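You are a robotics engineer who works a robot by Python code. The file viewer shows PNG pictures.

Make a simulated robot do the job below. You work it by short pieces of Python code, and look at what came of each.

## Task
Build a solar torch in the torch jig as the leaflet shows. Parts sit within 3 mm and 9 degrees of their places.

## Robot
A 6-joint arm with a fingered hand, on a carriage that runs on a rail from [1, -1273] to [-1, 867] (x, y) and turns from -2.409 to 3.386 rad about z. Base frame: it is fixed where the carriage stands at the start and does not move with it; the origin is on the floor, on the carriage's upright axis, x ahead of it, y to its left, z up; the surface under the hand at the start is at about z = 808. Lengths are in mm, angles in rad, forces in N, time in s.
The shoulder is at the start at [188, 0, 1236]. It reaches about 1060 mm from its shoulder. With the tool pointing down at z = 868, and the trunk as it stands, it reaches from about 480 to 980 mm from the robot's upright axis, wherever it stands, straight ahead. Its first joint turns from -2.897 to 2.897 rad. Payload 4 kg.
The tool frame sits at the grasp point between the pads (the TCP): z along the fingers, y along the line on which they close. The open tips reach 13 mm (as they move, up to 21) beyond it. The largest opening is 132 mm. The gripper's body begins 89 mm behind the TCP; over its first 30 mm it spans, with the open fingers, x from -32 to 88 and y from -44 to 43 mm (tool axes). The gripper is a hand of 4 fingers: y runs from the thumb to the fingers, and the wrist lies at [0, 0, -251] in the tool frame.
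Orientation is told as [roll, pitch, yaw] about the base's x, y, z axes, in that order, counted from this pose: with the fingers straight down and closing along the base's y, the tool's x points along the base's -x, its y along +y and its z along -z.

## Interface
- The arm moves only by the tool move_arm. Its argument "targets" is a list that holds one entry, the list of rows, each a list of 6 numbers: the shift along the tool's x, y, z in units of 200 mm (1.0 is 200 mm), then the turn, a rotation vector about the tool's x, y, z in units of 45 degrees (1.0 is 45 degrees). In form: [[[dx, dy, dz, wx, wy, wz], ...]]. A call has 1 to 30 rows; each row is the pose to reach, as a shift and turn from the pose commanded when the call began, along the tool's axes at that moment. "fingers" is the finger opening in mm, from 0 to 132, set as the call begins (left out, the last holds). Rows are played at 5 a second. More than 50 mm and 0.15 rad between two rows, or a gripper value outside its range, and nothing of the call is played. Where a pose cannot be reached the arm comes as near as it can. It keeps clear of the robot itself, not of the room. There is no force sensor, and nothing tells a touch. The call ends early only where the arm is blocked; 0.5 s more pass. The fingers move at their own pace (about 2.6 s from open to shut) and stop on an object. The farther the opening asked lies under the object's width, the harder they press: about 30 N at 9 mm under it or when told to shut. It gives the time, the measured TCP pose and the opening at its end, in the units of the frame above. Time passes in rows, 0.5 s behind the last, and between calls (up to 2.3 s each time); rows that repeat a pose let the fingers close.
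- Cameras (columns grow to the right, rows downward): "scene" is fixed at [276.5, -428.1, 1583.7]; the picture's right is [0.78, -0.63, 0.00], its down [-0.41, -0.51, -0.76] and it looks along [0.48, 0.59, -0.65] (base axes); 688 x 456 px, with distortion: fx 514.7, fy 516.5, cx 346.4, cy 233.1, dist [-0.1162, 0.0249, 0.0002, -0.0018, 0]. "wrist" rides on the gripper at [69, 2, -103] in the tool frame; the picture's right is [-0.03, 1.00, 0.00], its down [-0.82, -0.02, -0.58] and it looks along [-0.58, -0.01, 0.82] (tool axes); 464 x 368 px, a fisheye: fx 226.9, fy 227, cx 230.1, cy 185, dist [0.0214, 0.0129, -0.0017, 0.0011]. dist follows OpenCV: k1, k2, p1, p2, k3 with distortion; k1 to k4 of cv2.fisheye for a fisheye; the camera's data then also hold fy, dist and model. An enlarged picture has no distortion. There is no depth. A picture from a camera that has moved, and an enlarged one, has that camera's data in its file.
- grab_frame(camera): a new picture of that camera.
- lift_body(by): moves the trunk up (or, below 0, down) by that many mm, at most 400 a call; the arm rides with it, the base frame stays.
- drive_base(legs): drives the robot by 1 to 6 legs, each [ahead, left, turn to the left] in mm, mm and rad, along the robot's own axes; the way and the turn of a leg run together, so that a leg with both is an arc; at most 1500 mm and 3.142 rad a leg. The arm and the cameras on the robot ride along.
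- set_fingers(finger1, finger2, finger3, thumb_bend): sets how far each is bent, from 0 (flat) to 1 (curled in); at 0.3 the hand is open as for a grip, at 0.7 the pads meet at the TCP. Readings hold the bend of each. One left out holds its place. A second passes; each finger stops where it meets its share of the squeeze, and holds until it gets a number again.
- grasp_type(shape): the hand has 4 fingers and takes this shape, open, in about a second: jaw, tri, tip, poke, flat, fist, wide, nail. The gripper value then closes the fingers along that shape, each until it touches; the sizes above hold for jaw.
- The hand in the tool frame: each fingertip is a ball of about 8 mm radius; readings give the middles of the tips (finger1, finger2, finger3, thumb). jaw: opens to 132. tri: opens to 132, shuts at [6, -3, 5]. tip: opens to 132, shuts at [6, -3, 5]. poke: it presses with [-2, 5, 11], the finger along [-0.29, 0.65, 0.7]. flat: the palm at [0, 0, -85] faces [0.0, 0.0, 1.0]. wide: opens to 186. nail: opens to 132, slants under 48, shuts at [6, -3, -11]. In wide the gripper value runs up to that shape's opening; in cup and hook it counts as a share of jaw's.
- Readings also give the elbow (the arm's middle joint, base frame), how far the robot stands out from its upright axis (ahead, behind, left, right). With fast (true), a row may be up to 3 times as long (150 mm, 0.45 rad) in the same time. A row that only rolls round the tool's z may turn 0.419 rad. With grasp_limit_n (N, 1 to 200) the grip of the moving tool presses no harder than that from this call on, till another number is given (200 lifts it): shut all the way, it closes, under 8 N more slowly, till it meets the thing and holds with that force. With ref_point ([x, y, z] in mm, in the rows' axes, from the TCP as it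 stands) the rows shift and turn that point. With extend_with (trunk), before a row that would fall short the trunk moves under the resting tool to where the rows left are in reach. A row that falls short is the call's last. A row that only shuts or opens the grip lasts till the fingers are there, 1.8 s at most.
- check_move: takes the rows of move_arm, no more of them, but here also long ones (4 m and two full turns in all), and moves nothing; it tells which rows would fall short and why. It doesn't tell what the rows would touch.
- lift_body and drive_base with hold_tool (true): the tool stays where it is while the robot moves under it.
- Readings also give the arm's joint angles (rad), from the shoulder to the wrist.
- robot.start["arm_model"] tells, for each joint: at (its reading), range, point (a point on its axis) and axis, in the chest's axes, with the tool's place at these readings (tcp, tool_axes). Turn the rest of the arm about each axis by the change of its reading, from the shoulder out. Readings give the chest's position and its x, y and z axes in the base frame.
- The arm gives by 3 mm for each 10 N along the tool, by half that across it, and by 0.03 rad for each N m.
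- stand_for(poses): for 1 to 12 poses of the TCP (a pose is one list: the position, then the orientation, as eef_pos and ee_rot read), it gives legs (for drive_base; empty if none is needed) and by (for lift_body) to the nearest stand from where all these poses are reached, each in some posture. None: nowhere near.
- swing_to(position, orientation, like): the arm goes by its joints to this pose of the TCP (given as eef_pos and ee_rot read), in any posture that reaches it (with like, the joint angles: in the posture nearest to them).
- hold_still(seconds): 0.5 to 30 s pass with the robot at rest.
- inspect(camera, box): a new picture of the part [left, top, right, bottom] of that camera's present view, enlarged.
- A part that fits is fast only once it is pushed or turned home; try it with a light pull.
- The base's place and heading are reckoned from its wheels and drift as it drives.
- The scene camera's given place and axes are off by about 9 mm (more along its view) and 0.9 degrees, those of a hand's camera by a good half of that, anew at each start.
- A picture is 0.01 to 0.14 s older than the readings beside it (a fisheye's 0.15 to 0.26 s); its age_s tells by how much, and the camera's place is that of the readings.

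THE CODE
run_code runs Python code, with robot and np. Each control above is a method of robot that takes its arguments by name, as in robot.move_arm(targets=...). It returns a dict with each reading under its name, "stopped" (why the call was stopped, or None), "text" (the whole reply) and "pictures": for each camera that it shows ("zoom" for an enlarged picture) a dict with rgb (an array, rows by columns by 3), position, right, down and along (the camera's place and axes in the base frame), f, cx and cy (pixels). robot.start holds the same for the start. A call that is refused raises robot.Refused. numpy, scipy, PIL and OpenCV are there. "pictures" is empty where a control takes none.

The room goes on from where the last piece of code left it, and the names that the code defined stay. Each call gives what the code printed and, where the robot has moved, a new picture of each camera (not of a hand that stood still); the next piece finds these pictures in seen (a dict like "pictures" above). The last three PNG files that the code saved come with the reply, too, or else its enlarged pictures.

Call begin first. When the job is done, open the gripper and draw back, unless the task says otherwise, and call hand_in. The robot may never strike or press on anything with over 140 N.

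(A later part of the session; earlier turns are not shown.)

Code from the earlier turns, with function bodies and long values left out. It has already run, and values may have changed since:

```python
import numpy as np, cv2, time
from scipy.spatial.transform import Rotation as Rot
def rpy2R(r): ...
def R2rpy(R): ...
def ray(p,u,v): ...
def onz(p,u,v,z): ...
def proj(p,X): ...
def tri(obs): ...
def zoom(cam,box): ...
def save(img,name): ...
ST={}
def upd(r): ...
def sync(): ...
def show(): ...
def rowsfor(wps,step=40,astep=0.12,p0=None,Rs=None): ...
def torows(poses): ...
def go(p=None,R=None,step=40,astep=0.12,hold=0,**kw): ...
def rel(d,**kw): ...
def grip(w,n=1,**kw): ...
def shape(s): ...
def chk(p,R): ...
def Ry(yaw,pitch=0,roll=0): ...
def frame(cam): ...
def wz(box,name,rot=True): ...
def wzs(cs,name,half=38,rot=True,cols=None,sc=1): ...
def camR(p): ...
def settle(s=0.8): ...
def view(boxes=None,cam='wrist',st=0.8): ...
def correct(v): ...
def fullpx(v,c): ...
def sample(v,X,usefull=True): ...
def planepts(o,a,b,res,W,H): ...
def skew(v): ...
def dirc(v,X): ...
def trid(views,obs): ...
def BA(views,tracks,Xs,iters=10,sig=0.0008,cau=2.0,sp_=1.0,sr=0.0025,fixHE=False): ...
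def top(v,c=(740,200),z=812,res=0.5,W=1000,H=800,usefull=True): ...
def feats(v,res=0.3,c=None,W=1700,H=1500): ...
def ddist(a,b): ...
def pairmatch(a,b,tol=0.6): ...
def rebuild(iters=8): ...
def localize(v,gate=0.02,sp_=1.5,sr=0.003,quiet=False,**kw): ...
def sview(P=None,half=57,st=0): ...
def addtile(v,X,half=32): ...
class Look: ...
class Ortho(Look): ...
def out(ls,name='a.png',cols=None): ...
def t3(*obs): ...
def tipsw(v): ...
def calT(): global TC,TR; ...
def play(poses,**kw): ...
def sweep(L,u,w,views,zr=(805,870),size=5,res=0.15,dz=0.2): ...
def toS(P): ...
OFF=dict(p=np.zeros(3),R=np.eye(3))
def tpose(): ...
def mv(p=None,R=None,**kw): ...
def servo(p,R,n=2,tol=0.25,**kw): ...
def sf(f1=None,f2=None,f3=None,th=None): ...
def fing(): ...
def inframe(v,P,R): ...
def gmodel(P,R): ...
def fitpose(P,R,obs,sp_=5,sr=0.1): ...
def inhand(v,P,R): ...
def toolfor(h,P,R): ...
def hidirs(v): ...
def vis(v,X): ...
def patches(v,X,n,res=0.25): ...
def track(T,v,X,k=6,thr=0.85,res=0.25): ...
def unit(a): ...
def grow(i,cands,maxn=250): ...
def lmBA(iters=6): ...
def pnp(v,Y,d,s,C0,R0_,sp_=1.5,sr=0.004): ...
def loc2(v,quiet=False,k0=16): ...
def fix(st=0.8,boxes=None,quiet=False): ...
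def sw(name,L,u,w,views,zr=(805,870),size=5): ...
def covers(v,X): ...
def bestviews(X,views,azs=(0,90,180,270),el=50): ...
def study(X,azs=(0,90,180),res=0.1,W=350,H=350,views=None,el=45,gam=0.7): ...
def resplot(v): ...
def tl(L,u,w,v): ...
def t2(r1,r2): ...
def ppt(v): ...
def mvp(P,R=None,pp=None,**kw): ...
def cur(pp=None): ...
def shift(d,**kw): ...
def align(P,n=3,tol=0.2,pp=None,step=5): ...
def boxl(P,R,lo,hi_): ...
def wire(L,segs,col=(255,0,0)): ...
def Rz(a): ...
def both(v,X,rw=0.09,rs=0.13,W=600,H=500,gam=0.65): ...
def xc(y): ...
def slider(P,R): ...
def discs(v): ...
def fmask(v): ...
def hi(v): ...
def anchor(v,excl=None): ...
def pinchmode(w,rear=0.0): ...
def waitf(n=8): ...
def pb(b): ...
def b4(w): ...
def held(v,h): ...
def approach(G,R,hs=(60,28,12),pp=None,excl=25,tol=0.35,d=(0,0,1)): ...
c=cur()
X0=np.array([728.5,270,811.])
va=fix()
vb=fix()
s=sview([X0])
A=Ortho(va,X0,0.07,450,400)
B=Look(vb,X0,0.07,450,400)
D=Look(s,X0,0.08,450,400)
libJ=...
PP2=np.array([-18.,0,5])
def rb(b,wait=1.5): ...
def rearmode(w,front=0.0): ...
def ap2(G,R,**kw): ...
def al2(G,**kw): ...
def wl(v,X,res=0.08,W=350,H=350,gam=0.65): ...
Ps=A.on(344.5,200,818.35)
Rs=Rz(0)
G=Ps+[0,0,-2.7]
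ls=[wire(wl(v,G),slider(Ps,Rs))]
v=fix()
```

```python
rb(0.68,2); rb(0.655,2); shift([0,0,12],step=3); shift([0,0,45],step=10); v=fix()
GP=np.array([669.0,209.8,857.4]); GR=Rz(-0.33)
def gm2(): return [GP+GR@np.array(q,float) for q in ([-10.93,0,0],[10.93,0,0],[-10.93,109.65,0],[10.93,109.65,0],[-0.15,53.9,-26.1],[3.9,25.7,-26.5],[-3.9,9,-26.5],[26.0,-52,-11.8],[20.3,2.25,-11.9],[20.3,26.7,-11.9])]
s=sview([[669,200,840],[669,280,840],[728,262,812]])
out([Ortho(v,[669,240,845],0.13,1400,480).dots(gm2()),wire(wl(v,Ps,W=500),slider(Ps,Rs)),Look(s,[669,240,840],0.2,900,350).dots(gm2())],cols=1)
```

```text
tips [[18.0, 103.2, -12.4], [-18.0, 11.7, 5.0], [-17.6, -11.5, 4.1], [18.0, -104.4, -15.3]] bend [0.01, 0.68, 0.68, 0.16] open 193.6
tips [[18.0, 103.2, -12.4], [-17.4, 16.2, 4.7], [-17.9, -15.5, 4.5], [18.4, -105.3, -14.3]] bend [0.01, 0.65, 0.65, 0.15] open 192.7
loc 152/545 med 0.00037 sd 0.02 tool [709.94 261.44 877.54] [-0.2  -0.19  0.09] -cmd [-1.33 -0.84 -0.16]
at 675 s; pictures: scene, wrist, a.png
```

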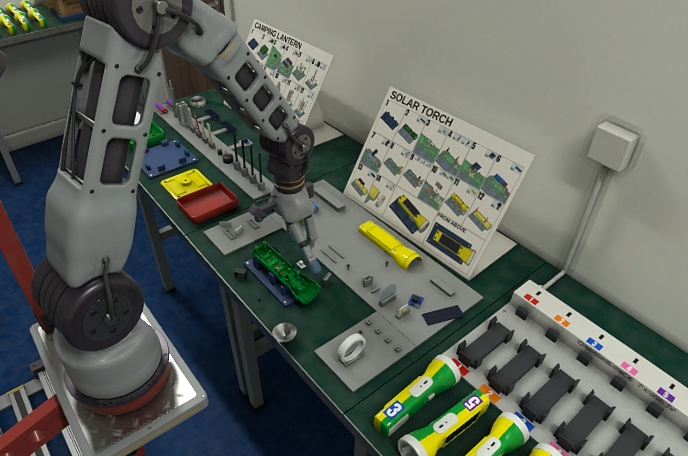

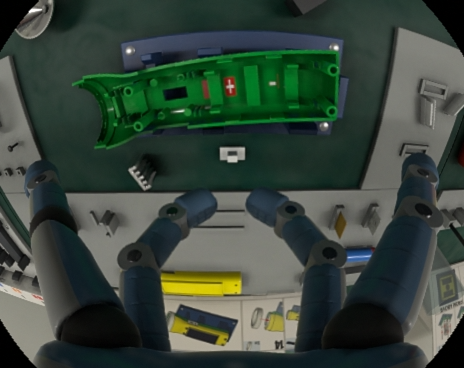

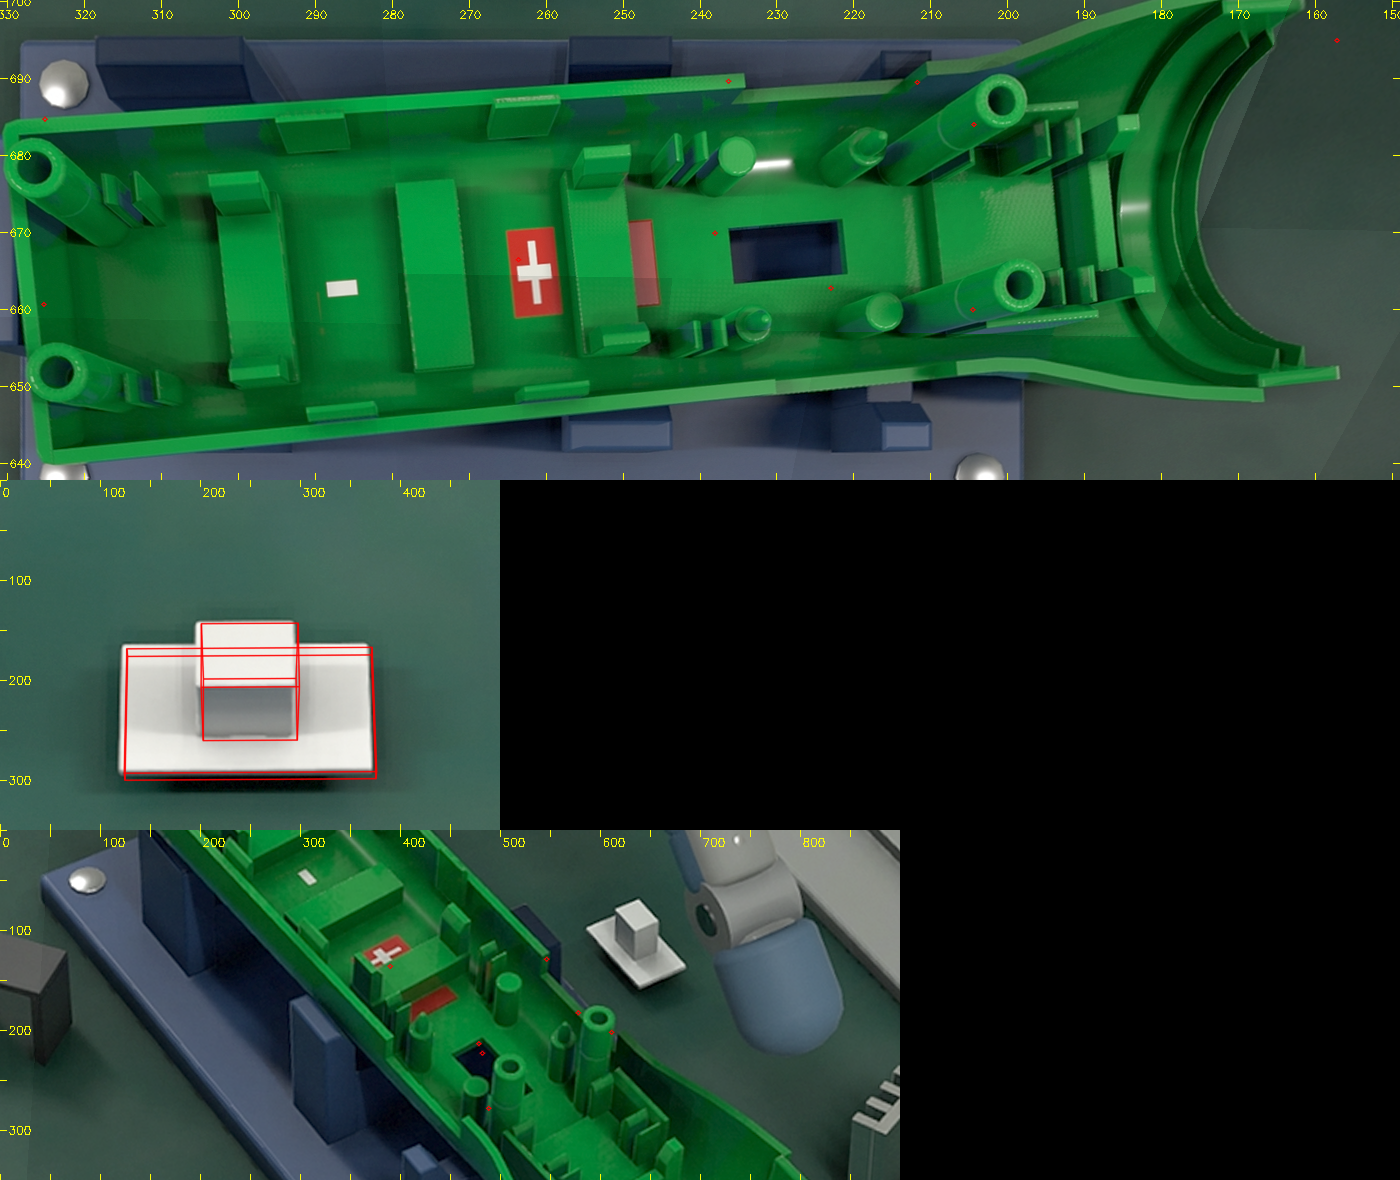

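```python
A=Ortho(v,[669,240,845],0.13,1400,480); D=Look(s,[669,240,840],0.2,900,350)
FP,FM_,RP,RM=(10.93,0,0),(-10.93,0,0),(10.93,109.65,0),(-10.93,109.65,0); PL,MI=(-0.1,53.9,-26.1),(-0.1,80.05,-26.1)
P1,R1=fitpose(GP,GR,[(A,FP,(1001,99)),(A,FM_,(1020,286)),(A,RP,(36,166)),(A,RM,(57,371)),(A,PL,(534,272)),(A,MI,(342,288)),(D,FP,(598,188)),(D,FM_,(510,236)),(D,PL,(385,122)),(D,MI,(307,47))],sp_=50,sr=1)
print(P1,Rot.from_matrix(R1).as_euler('ZYX',degrees=True),P1+R1@[0,116.5,-28.2],P1+R1@[0,0,-28.2])
```

```text
fit [ 2.85 -4.54 -0.14] [ 6.43 -0.53  6.22] res [ 1.1  1.3 -0.3 -1.  -1.4  0.1 -0.1  0.1 -0.  -0.6  0.1 -0.6  1.2 -0.7  0.2  0.  -1.9  3.9  0.3 -0.9]
[671.85 205.26 857.26] [ 5.85 -0.83  6.39] [659.95 323.58 842.21] [671.94 208.42 829.24]
at 675 s; pictures: none, as the robot has not moved
```

```python
libK=r'''
OBS={}
def obox(n,lo,hi_,P=(0,0,0),R=np.eye(3)): OBS[n]=(np.array(P,float),R,np.array(lo,float),np.array(hi_,float))
def fingerpts(tips):
    o=[]
    for nm,(x,y,z),sg in zip(('f1','f2','f3','th'),tips,(1,1,-1,-1)):
        a=y*sg; th=np.radians(np.interp(a,[5,10,18,41,74,104],[47,43.5,40,22,0,-30])); T=np.array([a,z]); D=T+24*np.array([np.sin(th),-np.cos(th)]); B=np.array([33.,-88]); d=np.linalg.norm(D-B); u=(D-B)/d
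        l=(45**2-37**2+d*d)/(2*d); P=B+u*l+np.array([u[1],-u[0]])*np.sqrt(max(45**2-l*l,0))
        for p,q,r0,r1,n in ((T,D,8,9,'tip'),(D,P,9,10,'mid'),(P,B,10,11,'prox')):
            for t in np.linspace(0,1,9): c=p+(q-p)*t; o.append((nm+n,[x,sg*c[0],c[1]],r0+(r1-r0)*t))
    for x in (-22,0,22,50,78):
        for y in ((-34,0,34) if x<60 else (-6,6)):
            for z in (-99,-115): o.append(('body',[x,y,z],10))
    for z in (-150,-190,-230,-260): o.append(('wrist',[0,0,z],55))
    return o
def clear(P,R,tips=None,pp=None,lim=4,skip=(),up=0):
    p=np.array(P,float)-R@(np.zeros(3) if pp is None else pp); F=fingerpts(tips or ST['r']['fingertips']); X=p+np.array([f[1] for f in F])@R.T; r=np.array([f[2] for f in F]); o=[]
    for n,(Q,A,lo,hi_) in OBS.items():
        if any(n.startswith(k) for k in skip): continue
        q=(X-Q)@A; d=np.linalg.norm(np.maximum(np.maximum(lo-q,q-hi_),0),axis=1)-r; k=d.argmin()
        if d[k]<lim: o.append('%s-%s %.1f'%(n,F[k][0],d[k]))
    print('clear:',o or 'ok')
def tipsfor(f=None,r=None):
    a=[[18,104,-13],[18,-104,-13]] if f is None else [[18,f/2+8,5],[18,-f/2-8,5]]; b=[[-18,104,-13],[-18,-104,-13]] if r is None else [[-18,r/2+8,5],[-18,-r/2-8,5]]
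    return [a[0],b[0],b[1],a[1]]
obox('table',(585,-400,700),(1150,900,803.4)); obox('tray',(770,-60,800),(960,510,809.5)); obox('trayR',(612,-55,800),(770,57,809.5)); obox('trayL',(612,392,800),(770,510,809.5))
obox('jigplate',(629,183,800),(710,346,811.5)); obox('jigstop',(655.5,326.5,800),(683.5,336.5,843.5))
for k,(a,b,t) in enumerate(((300.5,320.5,841.3),(243,257,841.3),(206,212.5,838))):
    obox('cheek+%d'%k,(690,a,800),(697.3,b,t)); obox('cheek-%d'%k,(641.7,a,800),(649,b,t))
for sg in (1,-1):
    s='+' if sg>0 else '-'
    def sb(n,x0,x1,y0,y1,z): obox('sh_'+n+s,(xc(y0)+min(sg*x0,sg*x1),y0,829),(xc(y0)+max(sg*x0,sg*x1),y1,z))
    sb('wall',18.5,20.5,236.4,326,845.6); sb('notch',18.5,20.5,212,236.4,839.8); sb('wallF',18.5,21,199,212,845.6); sb('wallG',20,25,185,199,845.6); sb('wallH',23,27.7,169,185,845.6); sb('neck',23.8,26,157.6,169,845.6)
    sb('postF',8.1,13.8,207,212.6,857.4); sb('postR',8.1,13.8,316.6,322.3,857.4); sb('tab1',16.4,18.5,261,269,849.4); sb('tab2',16.4,18.5,286.5,294.6,849.4)
    sb('clip1',9.2,12.4,251.8,258,845.4); sb('clip2',9.2,12.4,297.5,303.6,845.4); sb('ribB',9.3,13.6,241.7,246,844.4); sb('ribS',9.3,13.6,311.8,316.2,844.4)
    sb('boss1',8.6,13.2,216.8,221.6,842); sb('boss2',8.6,13.2,234.7,239.5,842); sb('pocket',7.3,14.5,190.3,206,843.6); sb('upr',7.4,12,182.6,185.6,844.8)
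obox('sh_pin1',(679,218.2,840),(680.8,220,846.5)); obox('sh_pin2',(657.3,236.3,840),(659.1,238.1,846.5)); obox('sh_floor',(650,170,800),(689,326,831.2)); obox('sh_tail',(649,323.8,829),(690,326,845.6))
for k,(a,b) in enumerate(((251,258.5),(273,281),(296.6,304.5))): obox('sh_blk%d'%k,(657,a,829),(681.8,b,836.3))
obox('brass',(791.4,374.2,809),(814.8,375.4,834.2)); obox('hold_br',(786.8,370.2,809),(819,379.5,816.8)); obox('spring',(791.4,415,809),(814.8,418.9,834.2)); obox('hold_sp',(786.8,413.6,809),(819,423,816.8))
obox('battery',(856,390,809),(880,458,827.6)); obox('longblk',(912,365,809),(935,475,822)); obox('longblk2',(914,-20,809),(934,48,820)); obox('block',(795,312,809),(811,328.3,817.5)); obox('rails',(790,218,809),(817,274,814))
obox('hold_x',(790,452,809),(815,480,816)); obox('heatsink',(726,174,803),(753,192,827.6)); obox('hold_hs',(787,98,809),(818,137,827)); obox('lens',(779,56,809),(828,72,858)); obox('led',(786,12,809),(820,28,834))
obox('board',(829,8,809),(868,45,821)); obox('panel',(822,-60,809),(910,-8,812)); obox('yellow',(902,140,809),(947,273,829)); obox('yellowH',(895,98,809),(953,145,838)); obox('strap',(592,297,803),(620,330,825))
obox('reflector',(575,78,803),(630,132,832)); obox('ring',(622,-3,809),(682,22,868)); obox('scrhold',(728,-45,809),(742,52,816)); obox('inserts',(640,425,809),(745,480,826))
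for k,p in enumerate([(799.1,184.75,824),(872.3,139.7,824),(597.7,227.8,818),(700.1,29,824)]): obox('screw%d'%k,(p[0]-3.5,p[1]-3.5,803),(p[0]+3.5,p[1]+3.5,p[2]))
obox('leaflet',(0,-10,0),(30,400,300),(960,0,803),Rot.from_euler('y',28.5,degrees=True).as_matrix())
'''
exec(libK); open('lib.py','a').write(libK)
shift([0,0,25]); shape('jaw'); grip(54,6)
Rg=np.stack([R1[:,1],R1[:,0],-R1[:,2]],1); Pg=P1+R1@[0,70,-11.8-3.0+5]; print(Pg,np.degrees(R2rpy(Rg))); clear(Pg,Rg,tipsfor(52,52),skip=('sh_',))
mv(Pg+[0,0,60],Rg,fingers=52); fix(); v=align(Pg+R1[:,2]*22,pp=np.zeros(3),n=2,tol=0.5)
gm=lambda P,R:[P+R@np.array(q,float) for q in (FP,FM_,RP,RM,PL,MI)]
L1,L2=both(v,Pg,0.2,0.22); out([L1.dots(gm(P1,R1)).ball(tipsw(v),8,(255,255,0)),L2.dots(gm(P1,R1))])
```

```text
[664.68 275.55 855.31] [  0.84   6.39 -84.06]
clear: ['cheek+0-f1tip 4.0', 'cheek+1-f2tip 1.4', 'cheek-1-f3tip 3.1']
loc 115/442 med 0.00055 sd 0.05 tool [665.46 275.42 914.35] [  0.69   6.43 -84.  ] -cmd [-0.55 -0.96 -1.12]
align n 63 err [-0.67  0.04  0.77] rpy [  0.66   6.46 -84.02]
at 687 s; pictures: scene, wrist, a.png
```

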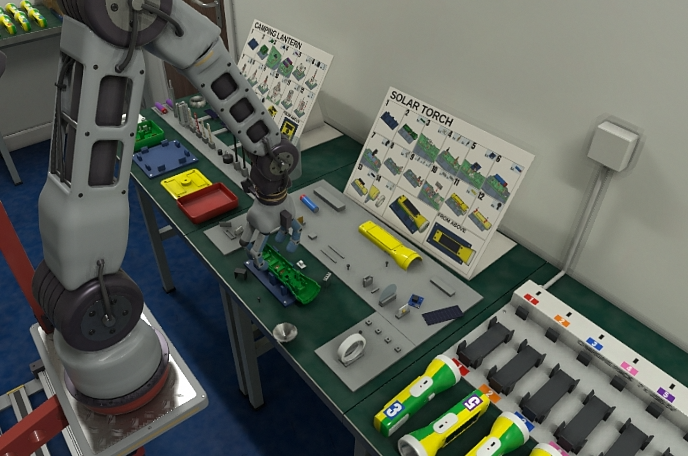

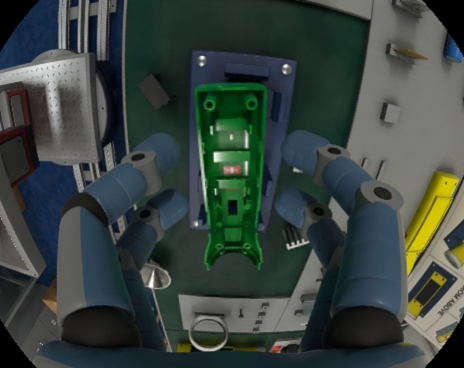

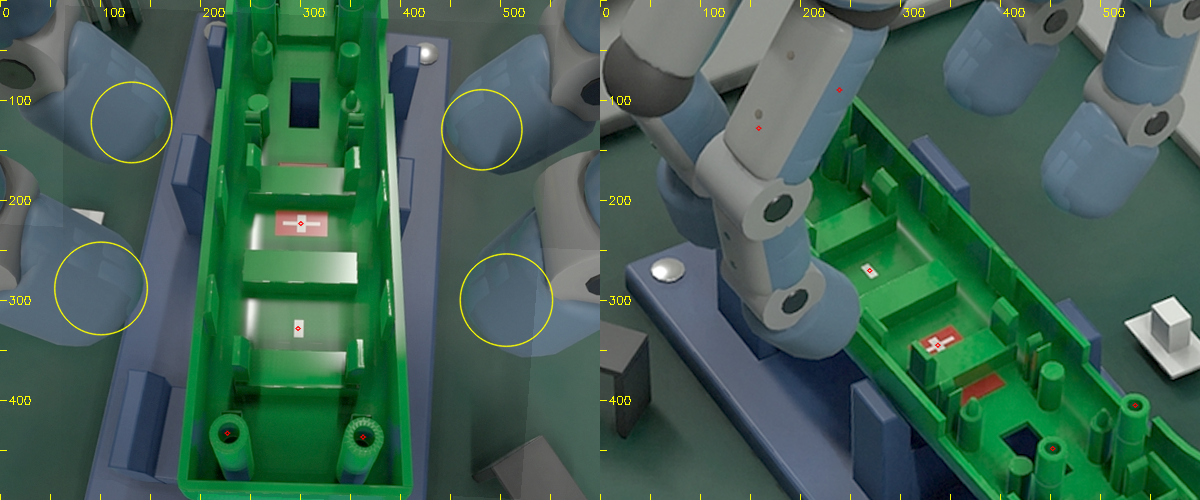

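```python
v=align(Pg+[0,0,-0.3],pp=np.zeros(3),n=2,tol=0.5,step=4); grip(36,8,grasp_limit_n=12); grip(25,8); fing(); v=fix(); h=inhand(v,P1,R1)
shift([0,0,18],step=3); p,R=toolfor(h,GP+[0.2,0,22],np.eye(3)); mv(p,R,step=3,astep=0.03); v=fix(); P,R=held(v,h)
s=sview([P+[0,70,-10],P+[0,0,-10]]); addtile(v,P,40)
L1=Look(v,P+R@[0,60,-15],0.18,500,700).dots(gm(P,R)); L2=Look(s,P+R@[0,45,-15],0.18,800,700).dots(gm(P,R)); out([L1,L2])
```

```text
align n 40 err [ 0.21 -0.09 -0.12] rpy [  0.63   6.56 -84.04]
tips [[18.5, 25.0, 4.8], [-18.1, 25.9, 5.4], [-18.0, -26.3, 4.8], [17.9, -25.5, 5.3]] bend [0.59, 0.59, 0.59, 0.59] open 37.2
loc 43/295 med 0.00084 sd 0.05 tool [664.91 275.43 854.88] [  0.62   6.55 -84.03] -cmd [-1.04 -0.24  0.29]
loc 38/295 med 0.00095 sd 0.07 tool [669.19 278.77 868.16] [  0.11   0.17 -90.07] -cmd [-1.26 -1.08 -0.73]
at 698 s; pictures: scene, wrist, a.png
```

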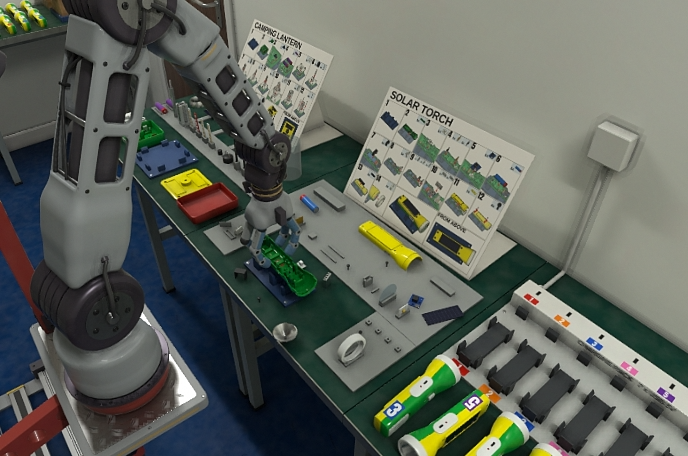

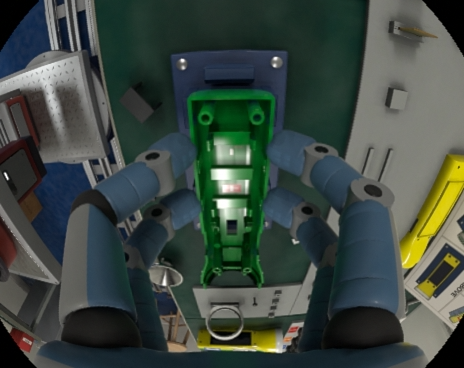

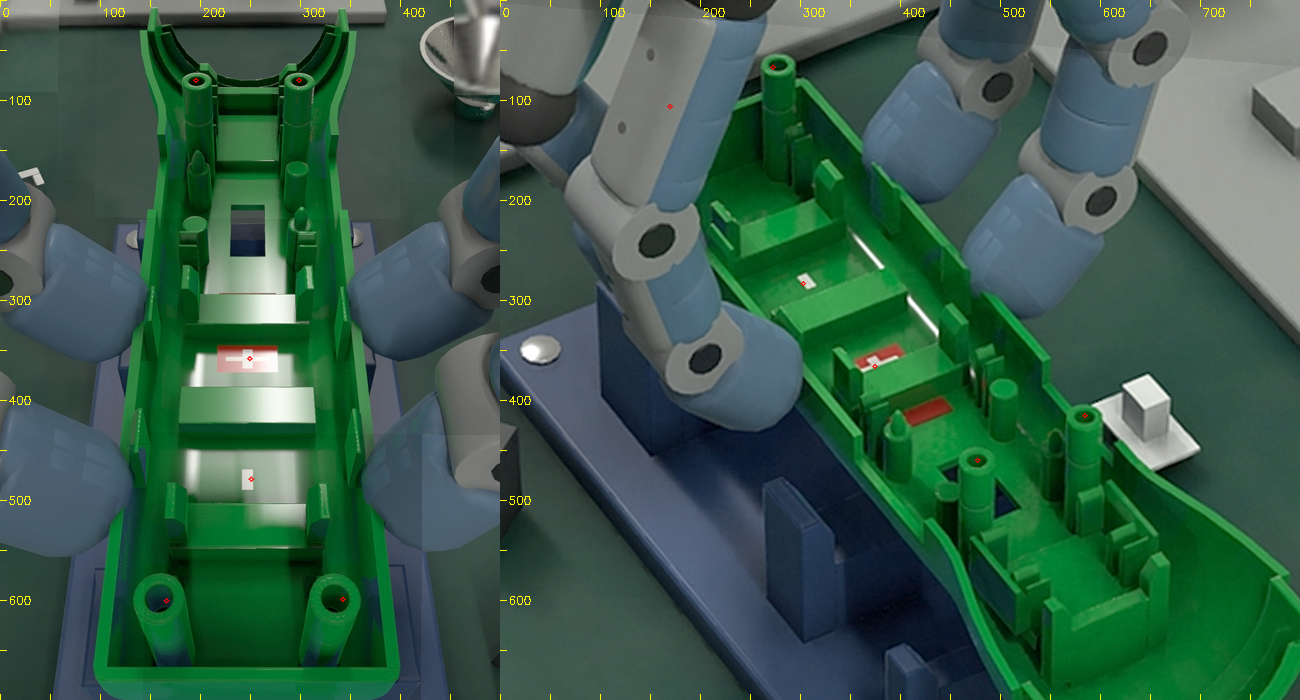

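```python
P,R=fitpose(P,R,[(L1,FP,(197,81)),(L1,FM_,(299,81)),(L1,RP,(159,600)),(L1,RM,(335,599)),(L1,PL,(247,358)),(L1,MI,(247,479)),(L2,RP,(278,66)),(L2,FP,(585,414)),(L2,FM_,(477,460)),(L2,MI,(307,281))])
h=inhand(v,P,R); p,R=toolfor(h,GP+[0.2,0,16],Rz(-0.1)); mv(p,R,step=3); v=align(p,pp=np.zeros(3),n=2,tol=0.4); print(held(v,h))
shift([0,0,-10],step=2); settle(0.5); grip(44,5); grip(56,4); shift([0,0,45],step=8); grip(132,8)
mv([669.5,180,890],Ry(-90)); v=fix(); mv([669.5,240,890]); v2=fix(); s=sview([[669,200,840],[669,280,840]])
out([Ortho(v,[669,205,845],0.12,850,520).dots(gm2()),Ortho(v2,[669,300,845],0.12,550,520).dots(gm2()),Look(s,[669,240,840],0.2,900,450).dots(gm2())],cols=2)
```

```text
fit [-0.04  0.01 -0.07] [ 0.03 -0.18 -0.5 ] res [-1.4 -1.3 -0.3 -0.6 -0.4 -0.4  0.   0.8 -0.3  0.4 -0.4 -0.2 -0.9 -0.7 -0.4  1.6 -0.3 -0.  -0.7  0.8]
align n 36 err [ 0.19 -0.66 -0.17] rpy [ -0.62   0.13 -89.64]
(array([669.35, 209.14, 873.24]), array([[ 1.,  0.,  0.],
       [-0.,  1.,  0.],
       [-0., -0.,  1.]]))
loc 215/462 med 0.00056 sd 0.03 tool [669.2  181.71 891.13] [  0.07   0.23 -89.59] -cmd [-1.31  0.7   0.16]
loc 216/482 med 0.00063 sd 0.02 tool [669.53 238.77 890.27] [  0.1    0.18 -89.61] -cmd [-1.28 -0.52  0.43]
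at 715 s; pictures: scene, wrist, a.png
```

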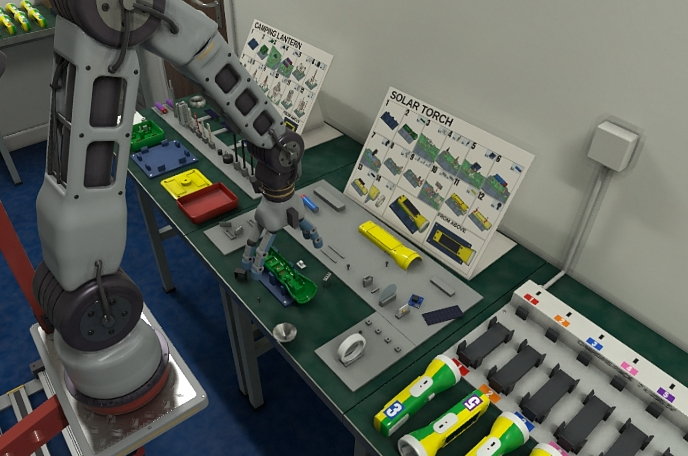

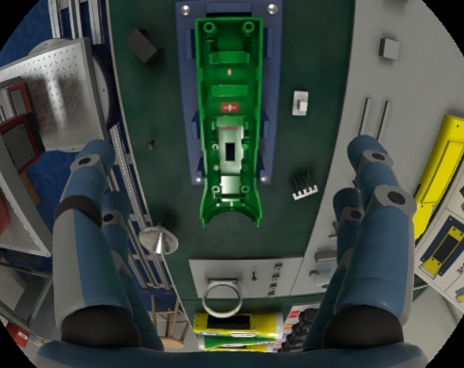

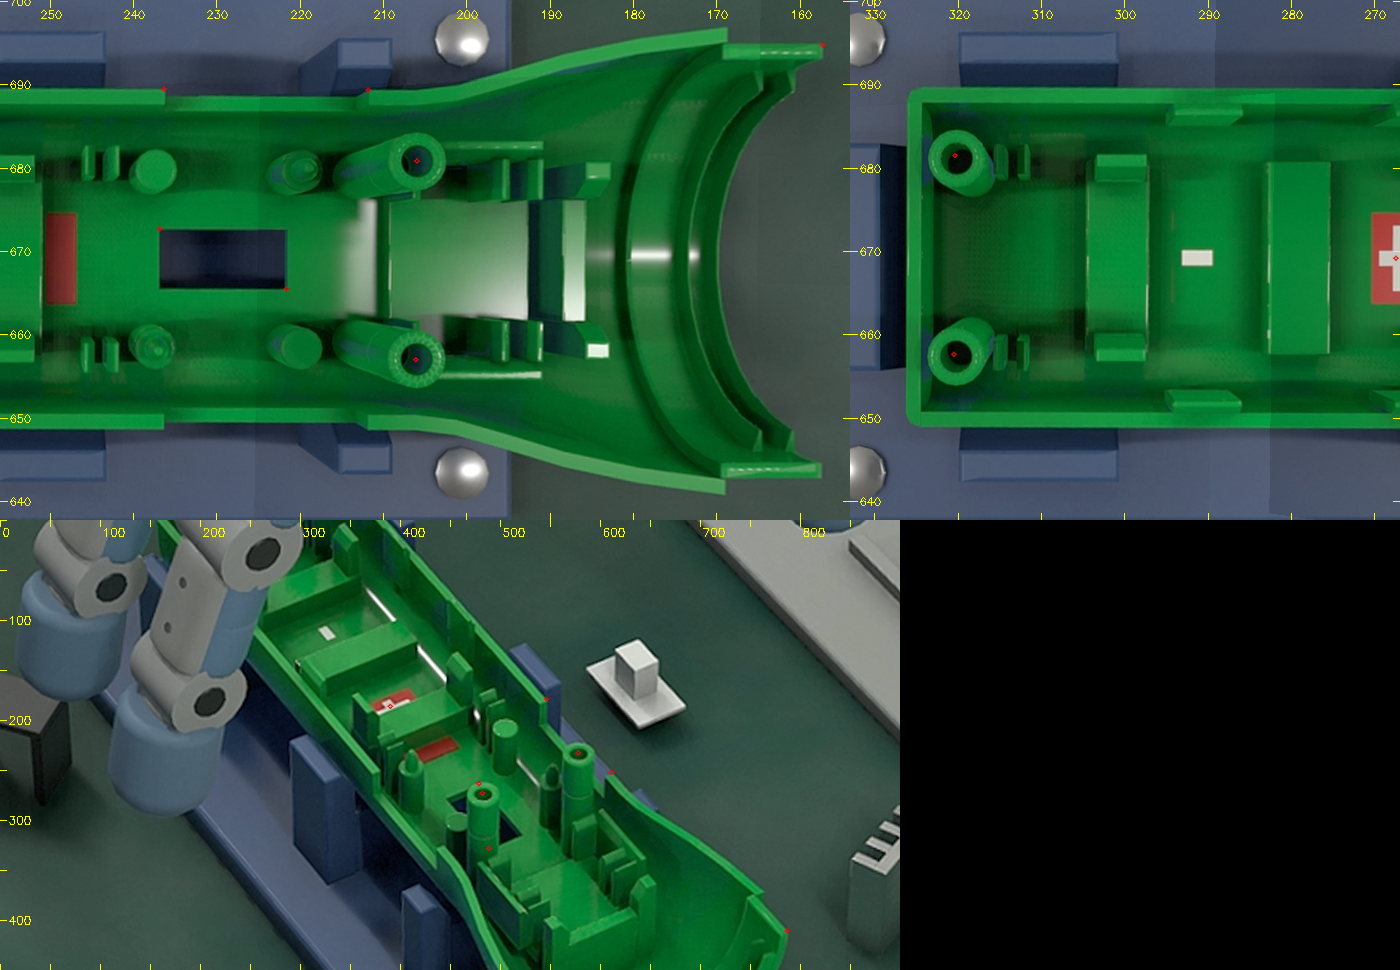

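```python
def xc(y): return 669.0+0.003*(y-210)
def bw(w,sq=1.1): return 0.7-(w-sq)/335.
Ps=np.array([728.25,262.3,818.35]); G=Ps+[0,0,-2.8]; Ra=Ry(-180)
clear(G,Ra,tipsfor(None,14),PP2); clear([xc(227),227,839.3],Ra,tipsfor(None,9),PP2,lim=1.5)
mv([700,250,900],Ry(-135)); mvp(G+[0,0,75],Ra,pp=PP2); rearmode(14)
v=ap2(G,Ra); ls=[wire(wl(v,G),slider(Ps,Rs))]; v=al2(G,tol=0.35,step=3); ls.append(wire(wl(v,G),slider(Ps,Rs))); out(ls)
```

```text
clear: ok
clear: ['sh_postF+-f2tip -0.4', 'sh_ribB+-f3tip 1.2', 'sh_boss1+-f2tip 0.9', 'sh_boss2+-f3tip 0.7', 'sh_pocket+-f2tip -0.5', 'sh_postF--f2tip -0.3', 'sh_ribB--f3tip 0.9', 'sh_boss1--f2tip 0.9', 'sh_boss2--f3tip 0.5', 'sh_pocket--f2tip -0.2', 'sh_floor-f2tip 0.1']
tips [[18.4, 103.8, -12.5], [-17.6, 15.6, 5.0], [-18.4, -14.6, 5.0], [16.8, -102.8, -14.5]] bend [0.0, 0.66, 0.66, 0.17] open 191.3
align n 162 err [ 0.57 -0.19  0.2 ] rpy [  0.23  -0.07 179.68]
align n 121 err [-0.03  0.98 -0.06] rpy [  0.25  -0.09 179.69]
align n 101 err [-0.01 -0.23  0.46] rpy [  0.28  -0.09 179.7 ]
at 743 s; pictures: scene, wrist, a.png
```

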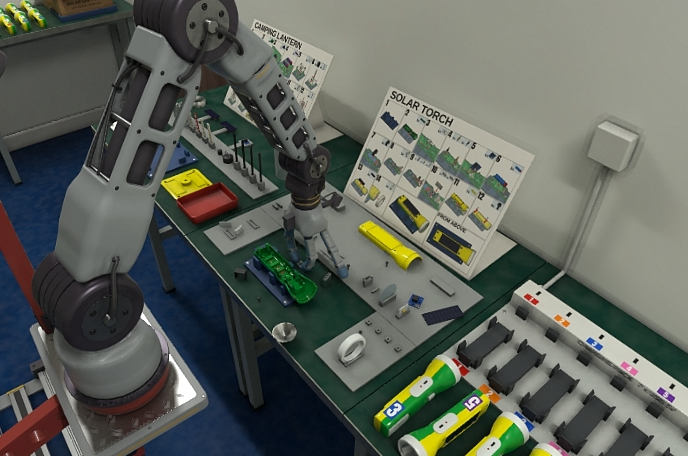

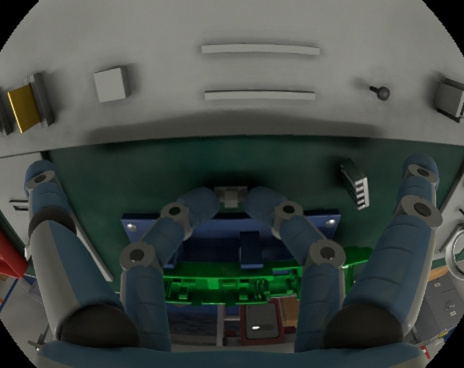

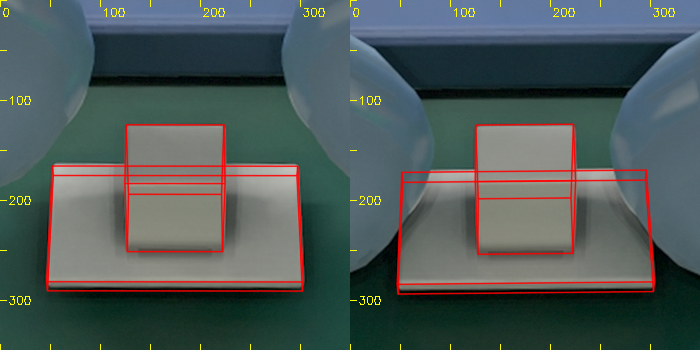

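```python
ls=[]
for b in (0.674,0.681):
    rb(b,2); v=fix(quiet=True); ls.append(wire(wl(v,G),slider(Ps,Rs)))
hs=inhand(v,Ps,Rs); shift([0,0,3],step=1); rb(0.683,1.5); shift([0,0,10],step=3); v=fix(); P,R=held(v,hs); L1,L2=both(v,P+[0,0,-5],0.08,0.08,350,350); out(ls+[wire(L1,slider(P,R)),wire(L2,slider(P,R))])
```

```text
tips [[18.4, 103.8, -12.5], [-17.4, 13.1, 5.5], [-17.9, -12.4, 5.2], [17.6, -105.2, -14.2]] bend [0.0, 0.67, 0.67, 0.17] open 193.0
tips [[18.4, 103.8, -12.5], [-18.1, 11.2, 5.1], [-17.9, -11.6, 5.6], [17.6, -105.2, -14.2]] bend [0.0, 0.68, 0.68, 0.17] open 193.0
tips [[18.4, 103.8, -12.5], [-18.1, 11.2, 5.1], [-17.9, -11.6, 5.6], [17.6, -105.2, -14.2]] bend [0.0, 0.68, 0.68, 0.17] open 193.0
loc 181/347 med 0.00038 sd 0.01 tool [746.77 262.74 833.74] [  0.25  -0.11 179.69] -cmd [-1.44 -0.34 -0.11]
at 756 s; pictures: scene, wrist, a.png
```

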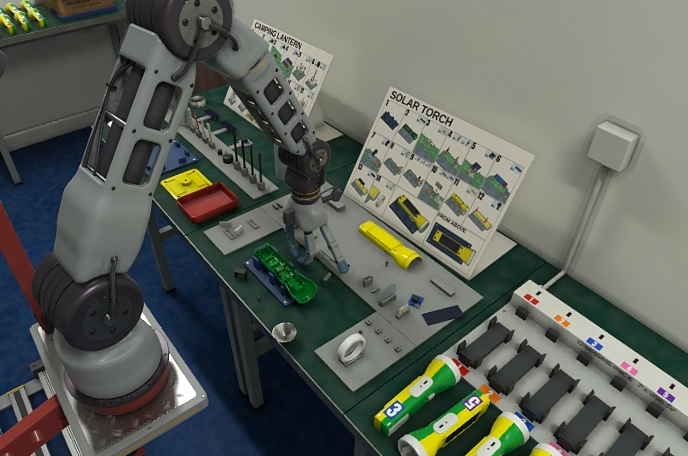

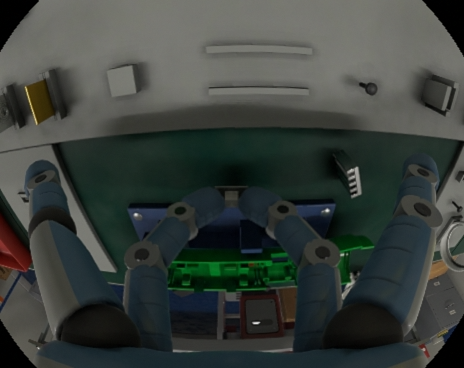

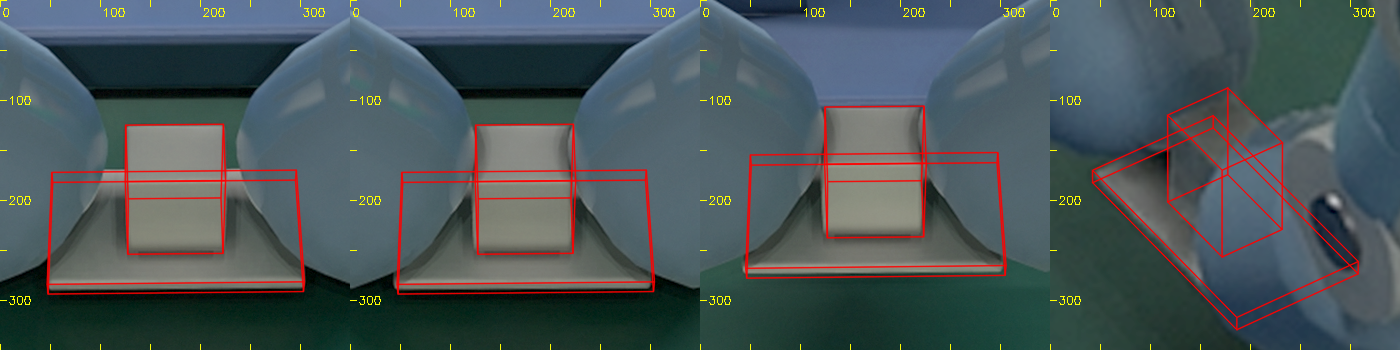

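```python
T=np.array([xc(227),227.1,842.0]); shift([0,0,55],step=8); pp=hs[0]+[0,-0.12,0]
mvp(T+[0,0,45],None,pp=pp,step=12); v=fix(); anchor(v); v=align(T+[0,0,25],pp=pp,n=2,tol=0.3); anchor(v); v=align(T+[0,0,12],pp=pp,n=3,tol=0.3,step=3); anchor(v); v=align(T+[0,0,6],pp=pp,n=4,tol=0.25,step=2)
P,R=held(v,hs); L1,L2=both(v,T+[0,0,-3],0.09,0.12,600,500,gam=0.55); hole=boxl([xc(227),227,831],np.eye(3),(-3.9,-8.35,0),(3.9,8.35,0)); out([wire(wire(L1,slider(P,R)),hole,(255,255,0)),wire(wire(L2,slider(P,R)),hole,(255,255,0))])
```

```text
loc 161/521 med 0.00080 sd 0.03 tool [687.29 227.16 889.21] [  0.24  -0.21 179.67] -cmd [-1.2   0.14 -0.55]
align n 237 err [-0.55  0.03 -0.64] rpy [  0.23  -0.18 179.67]
align n 196 err [0.31 0.88 0.6 ] rpy [  0.23  -0.16 179.67]
align n 148 err [-0.43 -0.58 -0.4 ] rpy [  0.22  -0.1  179.67]
at 774 s; pictures: scene, wrist, a.png
```

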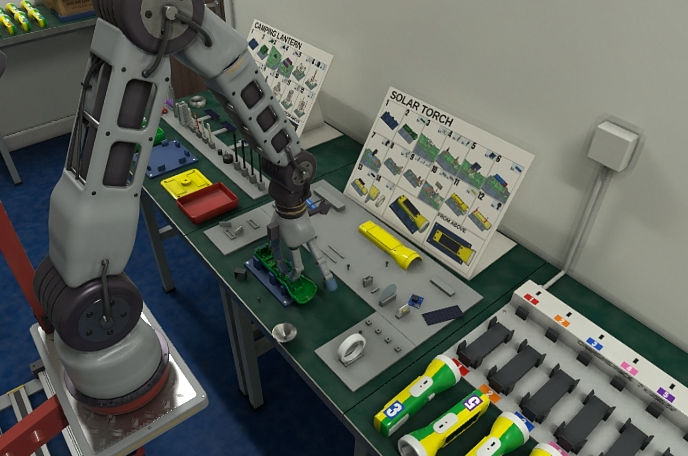

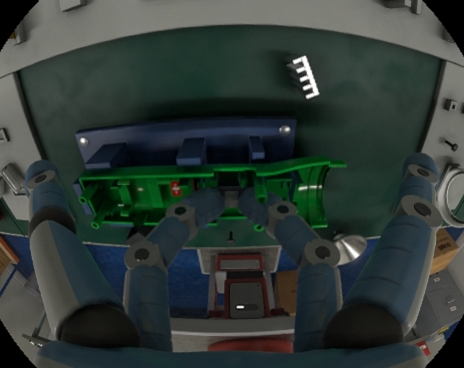

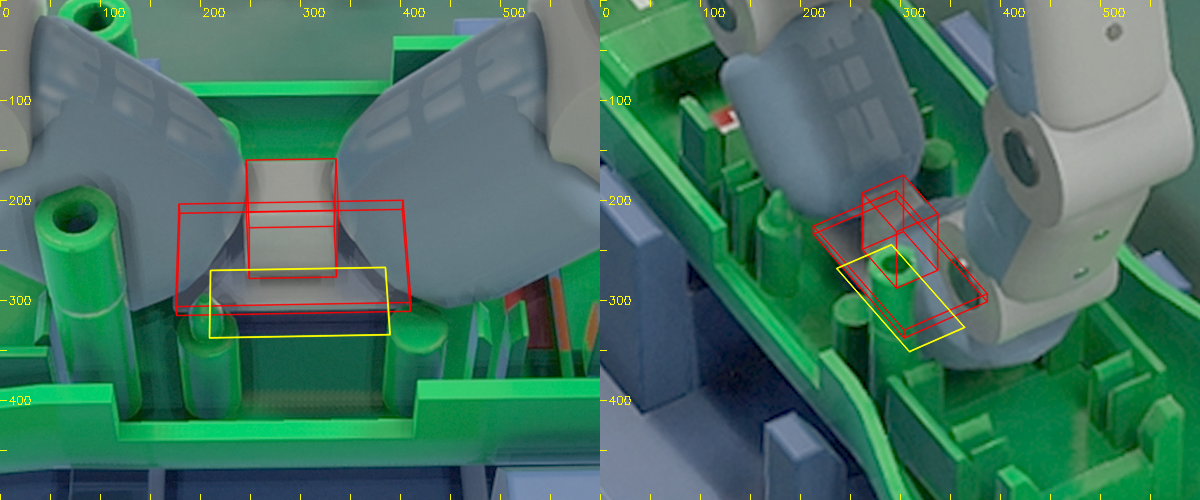

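```python
libL=r'''
def align(P,n=3,tol=0.2,pp=None,step=5,pre=(0,0.7,2.0),log=False):
    P=np.array(P,float); pre=np.array(pre,float)
    for i in range(n):
        t=ST['cp']+P-cur(pp); R=ST['cR']; ps=rowsfor([(t+pre,R)],step); ps+=[ps[-1]]*2+[(t+pre/2,R),(t,R)]; play(ps); v=fix(quiet=True); e=cur(pp)-P
        if log: print('   ',e)
        if np.abs(e).max()<tol: break
    print('align n',v['ninl'],'err',e,'rpy',np.degrees(R2rpy(v['tR']))); return v
'''
exec(libL); open('lib.py','a').write(libL)
v=align(T+[0,0,6],pp=pp,n=5,tol=0.12,log=True); save(np.zeros((8,8,3)),'a.png')
```

```text
[0.14 0.88 0.69]
    [-0.4   0.11 -0.31]
    [ 0.41 -0.49 -0.42]
    [ 0.18 -0.2   0.97]
    [-0.14  0.41 -1.08]
align n 149 err [-0.14  0.41 -1.08] rpy [  0.21  -0.08 179.67]
at 784 s; pictures: scene, wrist, a.png
```

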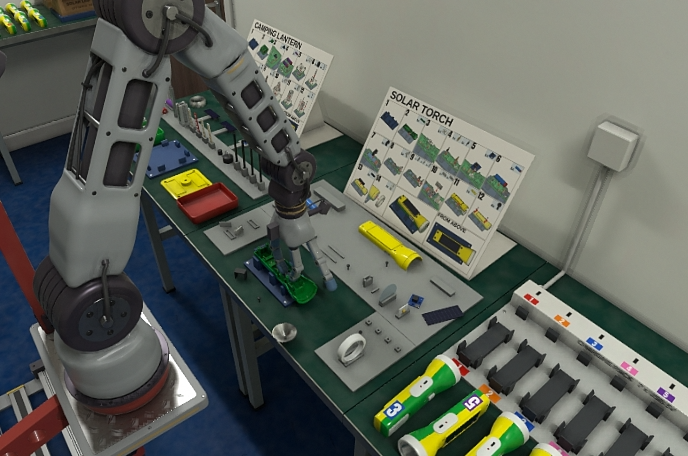

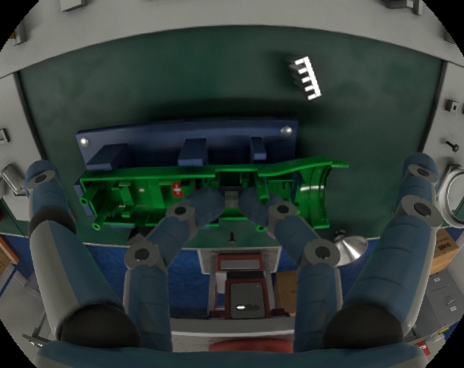

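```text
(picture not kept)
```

```python
shift([0,0,20],step=5); v=fix(quiet=True); p0=v['tp'].copy(); c0=ST['cp'].copy(); print(c0,p0)
for k in range(1,11):
    go(c0+k*np.array([0.25,0.25,0.25])); v=fix(quiet=True); print(k*0.25,v['tp']-p0,ST['r']['eef_pos'],ST['r']['joint angles'])
save(np.zeros((8,8,3)),'a.png')
```

```text
[688.3  227.19 870.03] [687.34 226.43 868.98]
0.25 [0.51 0.76 1.03] [687.6, 228.1, 869.0] [-0.075, 0.318, 0.0, 2.311, -0.007, 0.517, 1.656]
0.5 [0.52 0.76 1.03] [687.6, 228.1, 869.0] [-0.075, 0.318, 0.0, 2.311, -0.007, 0.517, 1.656]
0.75 [0.53 0.76 1.03] [687.6, 228.1, 869.0] [-0.075, 0.318, 0.0, 2.311, -0.007, 0.517, 1.656]
1.0 [0.35 2.15 1.01] [687.3, 229.4, 868.3] [-0.079, 0.318, 0.0, 2.311, -0.007, 0.517, 1.66]
1.25 [0.35 2.15 1.  ] [687.3, 229.4, 868.3] [-0.079, 0.318, 0.0, 2.311, -0.007, 0.517, 1.66]
1.5 [1.1  1.52 1.97] [690.4, 228.6, 871.2] [-0.077, 0.316, 0.0, 2.307, -0.007, 0.52, 1.658]
1.75 [1.71 2.3  1.96] [691.6, 229.3, 870.5] [-0.079, 0.318, 0.0, 2.306, -0.007, 0.522, 1.66]
2.0 [0.96 2.92 1.97] [689.3, 231.0, 870.9] [-0.08, 0.316, 0.0, 2.307, -0.007, 0.52, 1.662]
2.25 [0.95 2.92 1.96] [689.2, 231.0, 870.9] [-0.08, 0.316, 0.0, 2.307, -0.007, 0.52, 1.662]
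2.5 [1.56 3.69 2.93] [689.1, 230.9, 871.6] [-0.082, 0.314, 0.0, 2.306, -0.007, 0.524, 1.663]
at 798 s; pictures: scene, wrist, a.png
```

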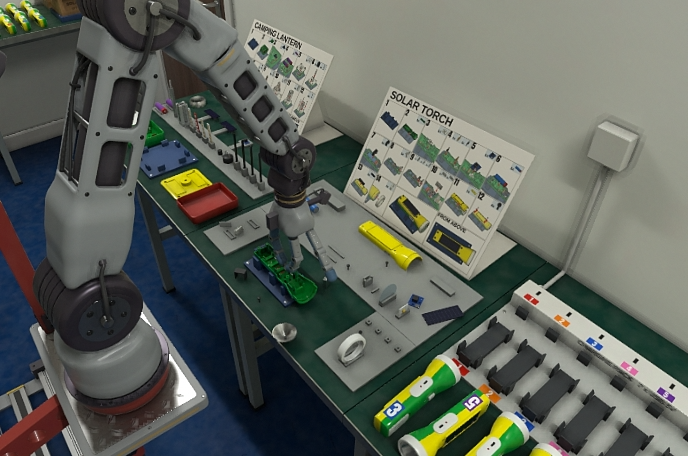

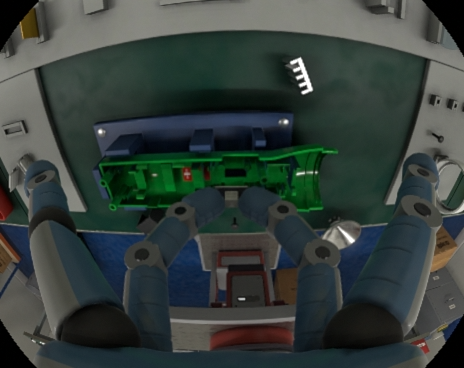

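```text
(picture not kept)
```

```python
LA=np.array([[0.7753,-0.6316,0],[0.6316,0.7753,0],[0,0,1.]]).T
SM=[[185,5,281,101],[100,87,196,183],[262,87,358,183],[272,4,368,100],[92,4,188,100]]
c0=ST['cp'].copy(); v=fix(quiet=True); anchor(v); p0=v['tp'].copy(); print(LA.T@c0)
for ax in (0,1,2):
    o=[]
    for k in (0,0,1,2,3,4,5,6,7,8,4,0):
        d=np.zeros(3); d[ax]=0.2*k; go(c0+LA@d); v=fix(quiet=True,boxes=SM); o.append((round(0.2*k,1),(LA.T@(v['tp']-p0)).round(2).tolist()))
    print(ax,o)
save(np.zeros((8,8,3)),'a.png')
```

```text
[390.51 614.38 872.53]
0 [(0.0, [-0.02, -0.08, -0.02]), (0.0, [-0.03, -0.08, -0.02]), (0.2, [-0.01, -0.08, -0.02]), (0.4, [-0.01, -0.08, -0.02]), (0.6, [0.95, -0.07, -0.06]), (0.8, [0.96, -0.07, -0.05]), (1.0, [0.95, -0.08, -0.05]), (1.2, [0.95, -0.08, -0.05]), (1.4, [1.92, -0.08, -0.08]), (1.6, [1.93, -0.07, -0.08]), (0.8, [1.56, -0.08, -0.45]), (0.0, [0.59, -0.08, -0.44])]
1 [(0.0, [0.58, -0.09, -0.45]), (0.0, [0.58, -0.09, -0.45]), (0.2, [0.57, -0.1, -0.45]), (0.4, [0.57, -0.09, -0.45]), (0.6, [0.6, 0.92, -0.45]), (0.8, [0.61, 0.94, -0.44]), (1.0, [0.61, 0.93, -0.45]), (1.2, [0.61, 0.93, -0.45]), (1.4, [-0.36, 1.91, -0.45]), (1.6, [-0.35, 1.9, -0.46]), (0.8, [-0.34, 0.9, -0.46]), (0.0, [-0.35, 0.9, -0.47])]
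2 [(0.0, [-0.34, 0.9, -0.47]), (0.0, [-0.34, 0.9, -0.47]), (0.2, [-0.35, 0.9, -0.47]), (0.4, [-0.34, 0.9, -0.47]), (0.6, [-0.33, 0.91, -0.46]), (0.8, [-0.34, 0.91, 0.51]), (1.0, [-0.35, 0.9, 0.52]), (1.2, [-0.34, 0.91, 1.5]), (1.4, [-0.34, 0.9, 1.5]), (1.6, [-0.34, 0.91, 1.5]), (0.8, [-0.34, 0.91, 0.51]), (0.0, [-0.37, -0.11, -0.5])]
at 841 s; pictures: scene, wrist, a.png
```

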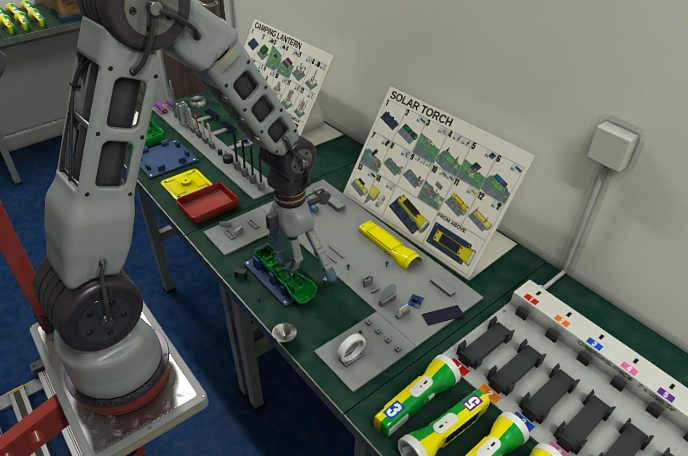

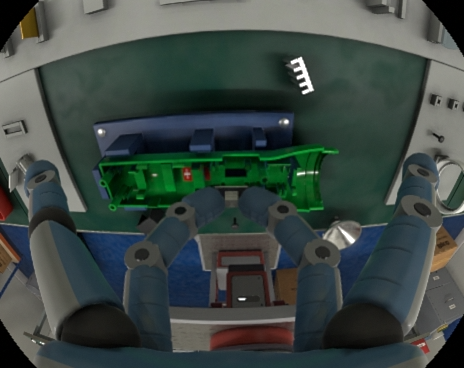

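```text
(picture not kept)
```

```python
libM=r'''
LA=np.array([[0.7753,-0.6316,0],[0.6316,0.7753,0],[0,0,1.]]).T
HIST=[]
_fix=fix
def fix(*a,**k):
    v=_fix(*a,**k)
    if v['ninl']>=10: HIST.append((v['cp'].copy(),v['cR'].copy(),LA.T@(v['tp']-v['cp'])))
    return v
def offm():
    d=np.array([o for p,R,o in HIST[-7:] if np.linalg.norm(p-ST['cp'])<40 and np.abs(R-ST['cR']).max()<0.02] or [LA.T@OFF['p']])
    m=(d.max(0)+d.min(0))/2; return np.clip(m,d[-1]-0.45,d[-1]+0.45)
def align(P,n=4,tol=None,pp=None,step=5,w=(1,1),ax=0,log=False,ztol=0.62,gain=0.08):
    """bring the point pp to the lattice point nearest P; w weights x,y (turned by ax degrees)"""
    P=np.array(P,float); Wm=np.diag(w)@Rz(ax)[:2,:2].T; v=ST.get('v')
    if v is None or np.abs(v['cp']-ST['cp']).max()>1e-6 or np.abs(v['cR']-ST['cR']).max()>1e-6: v=fix(quiet=True)
    for i in range(n+1):
        e=P-cur(pp); c=np.round(LA.T@e); best=None
        for a in range(-2,3):
            for b in range(-2,3):
                k=c+[a,b,0]; r=np.linalg.norm(Wm@(e-LA@k)[:2])
                if best is None or r<best[0]: best=(r,k)
        k=best[1]
        if np.linalg.norm(Wm@e[:2])<best[0]+gain*max(w) or (tol and np.abs(e[:2]).max()<tol): k[:2]=0
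        if abs(e[2])<ztol: k[2]=0
        if not k.any() or i==n: break
        go(tpose()[0]+LA@k-LA@offm(),step=step); v=fix(quiet=True)
        if log: print('   ',k,cur(pp)-P)
    print('align n',v['ninl'],'err',cur(pp)-P,'rpy',np.degrees(R2rpy(v['tR']))); return v
def down(dz,step=1.0):
    return go(tpose()[0]+[0,0,-dz]-LA@offm(),step=step)
'''
exec(libM); open('lib.py','a').write(libM)
v=align(T+[0,0,14],pp=pp,w=(3,1),log=True); v=align(T+[0,0,6],pp=pp,w=(3,1),log=True,step=2)
down(3); v=fix(quiet=True); print(cur(pp)-T); P,R=held(v,hs); ls=[wire(wl(v,T+[0,0,-3],0.08,450,400,0.55),slider(P,R))]
down(cur(pp)[2]-T[2]-0.2); v=fix(quiet=True); print(cur(pp)-T); P,R=held(v,hs); L1,L2=both(v,T+[0,0,-3],0.08,0.12,450,400,gam=0.55); out(ls+[wire(L1,slider(P,R)),wire(L2,slider(P,R))])
```

```text
[  1.  -4. -13.] [ 0.04 -0.02  0.07]
align n 191 err [ 0.04 -0.02  0.07] rpy [  0.24  -0.15 179.67]
    [ 0.  0. -8.] [0.31 0.01 0.06]
align n 152 err [0.31 0.01 0.06] rpy [  0.22  -0.08 179.67]
[0.33 0.01 3.44]
[0.37 0.05 0.09]
at 848 s; pictures: scene, wrist, a.png
```

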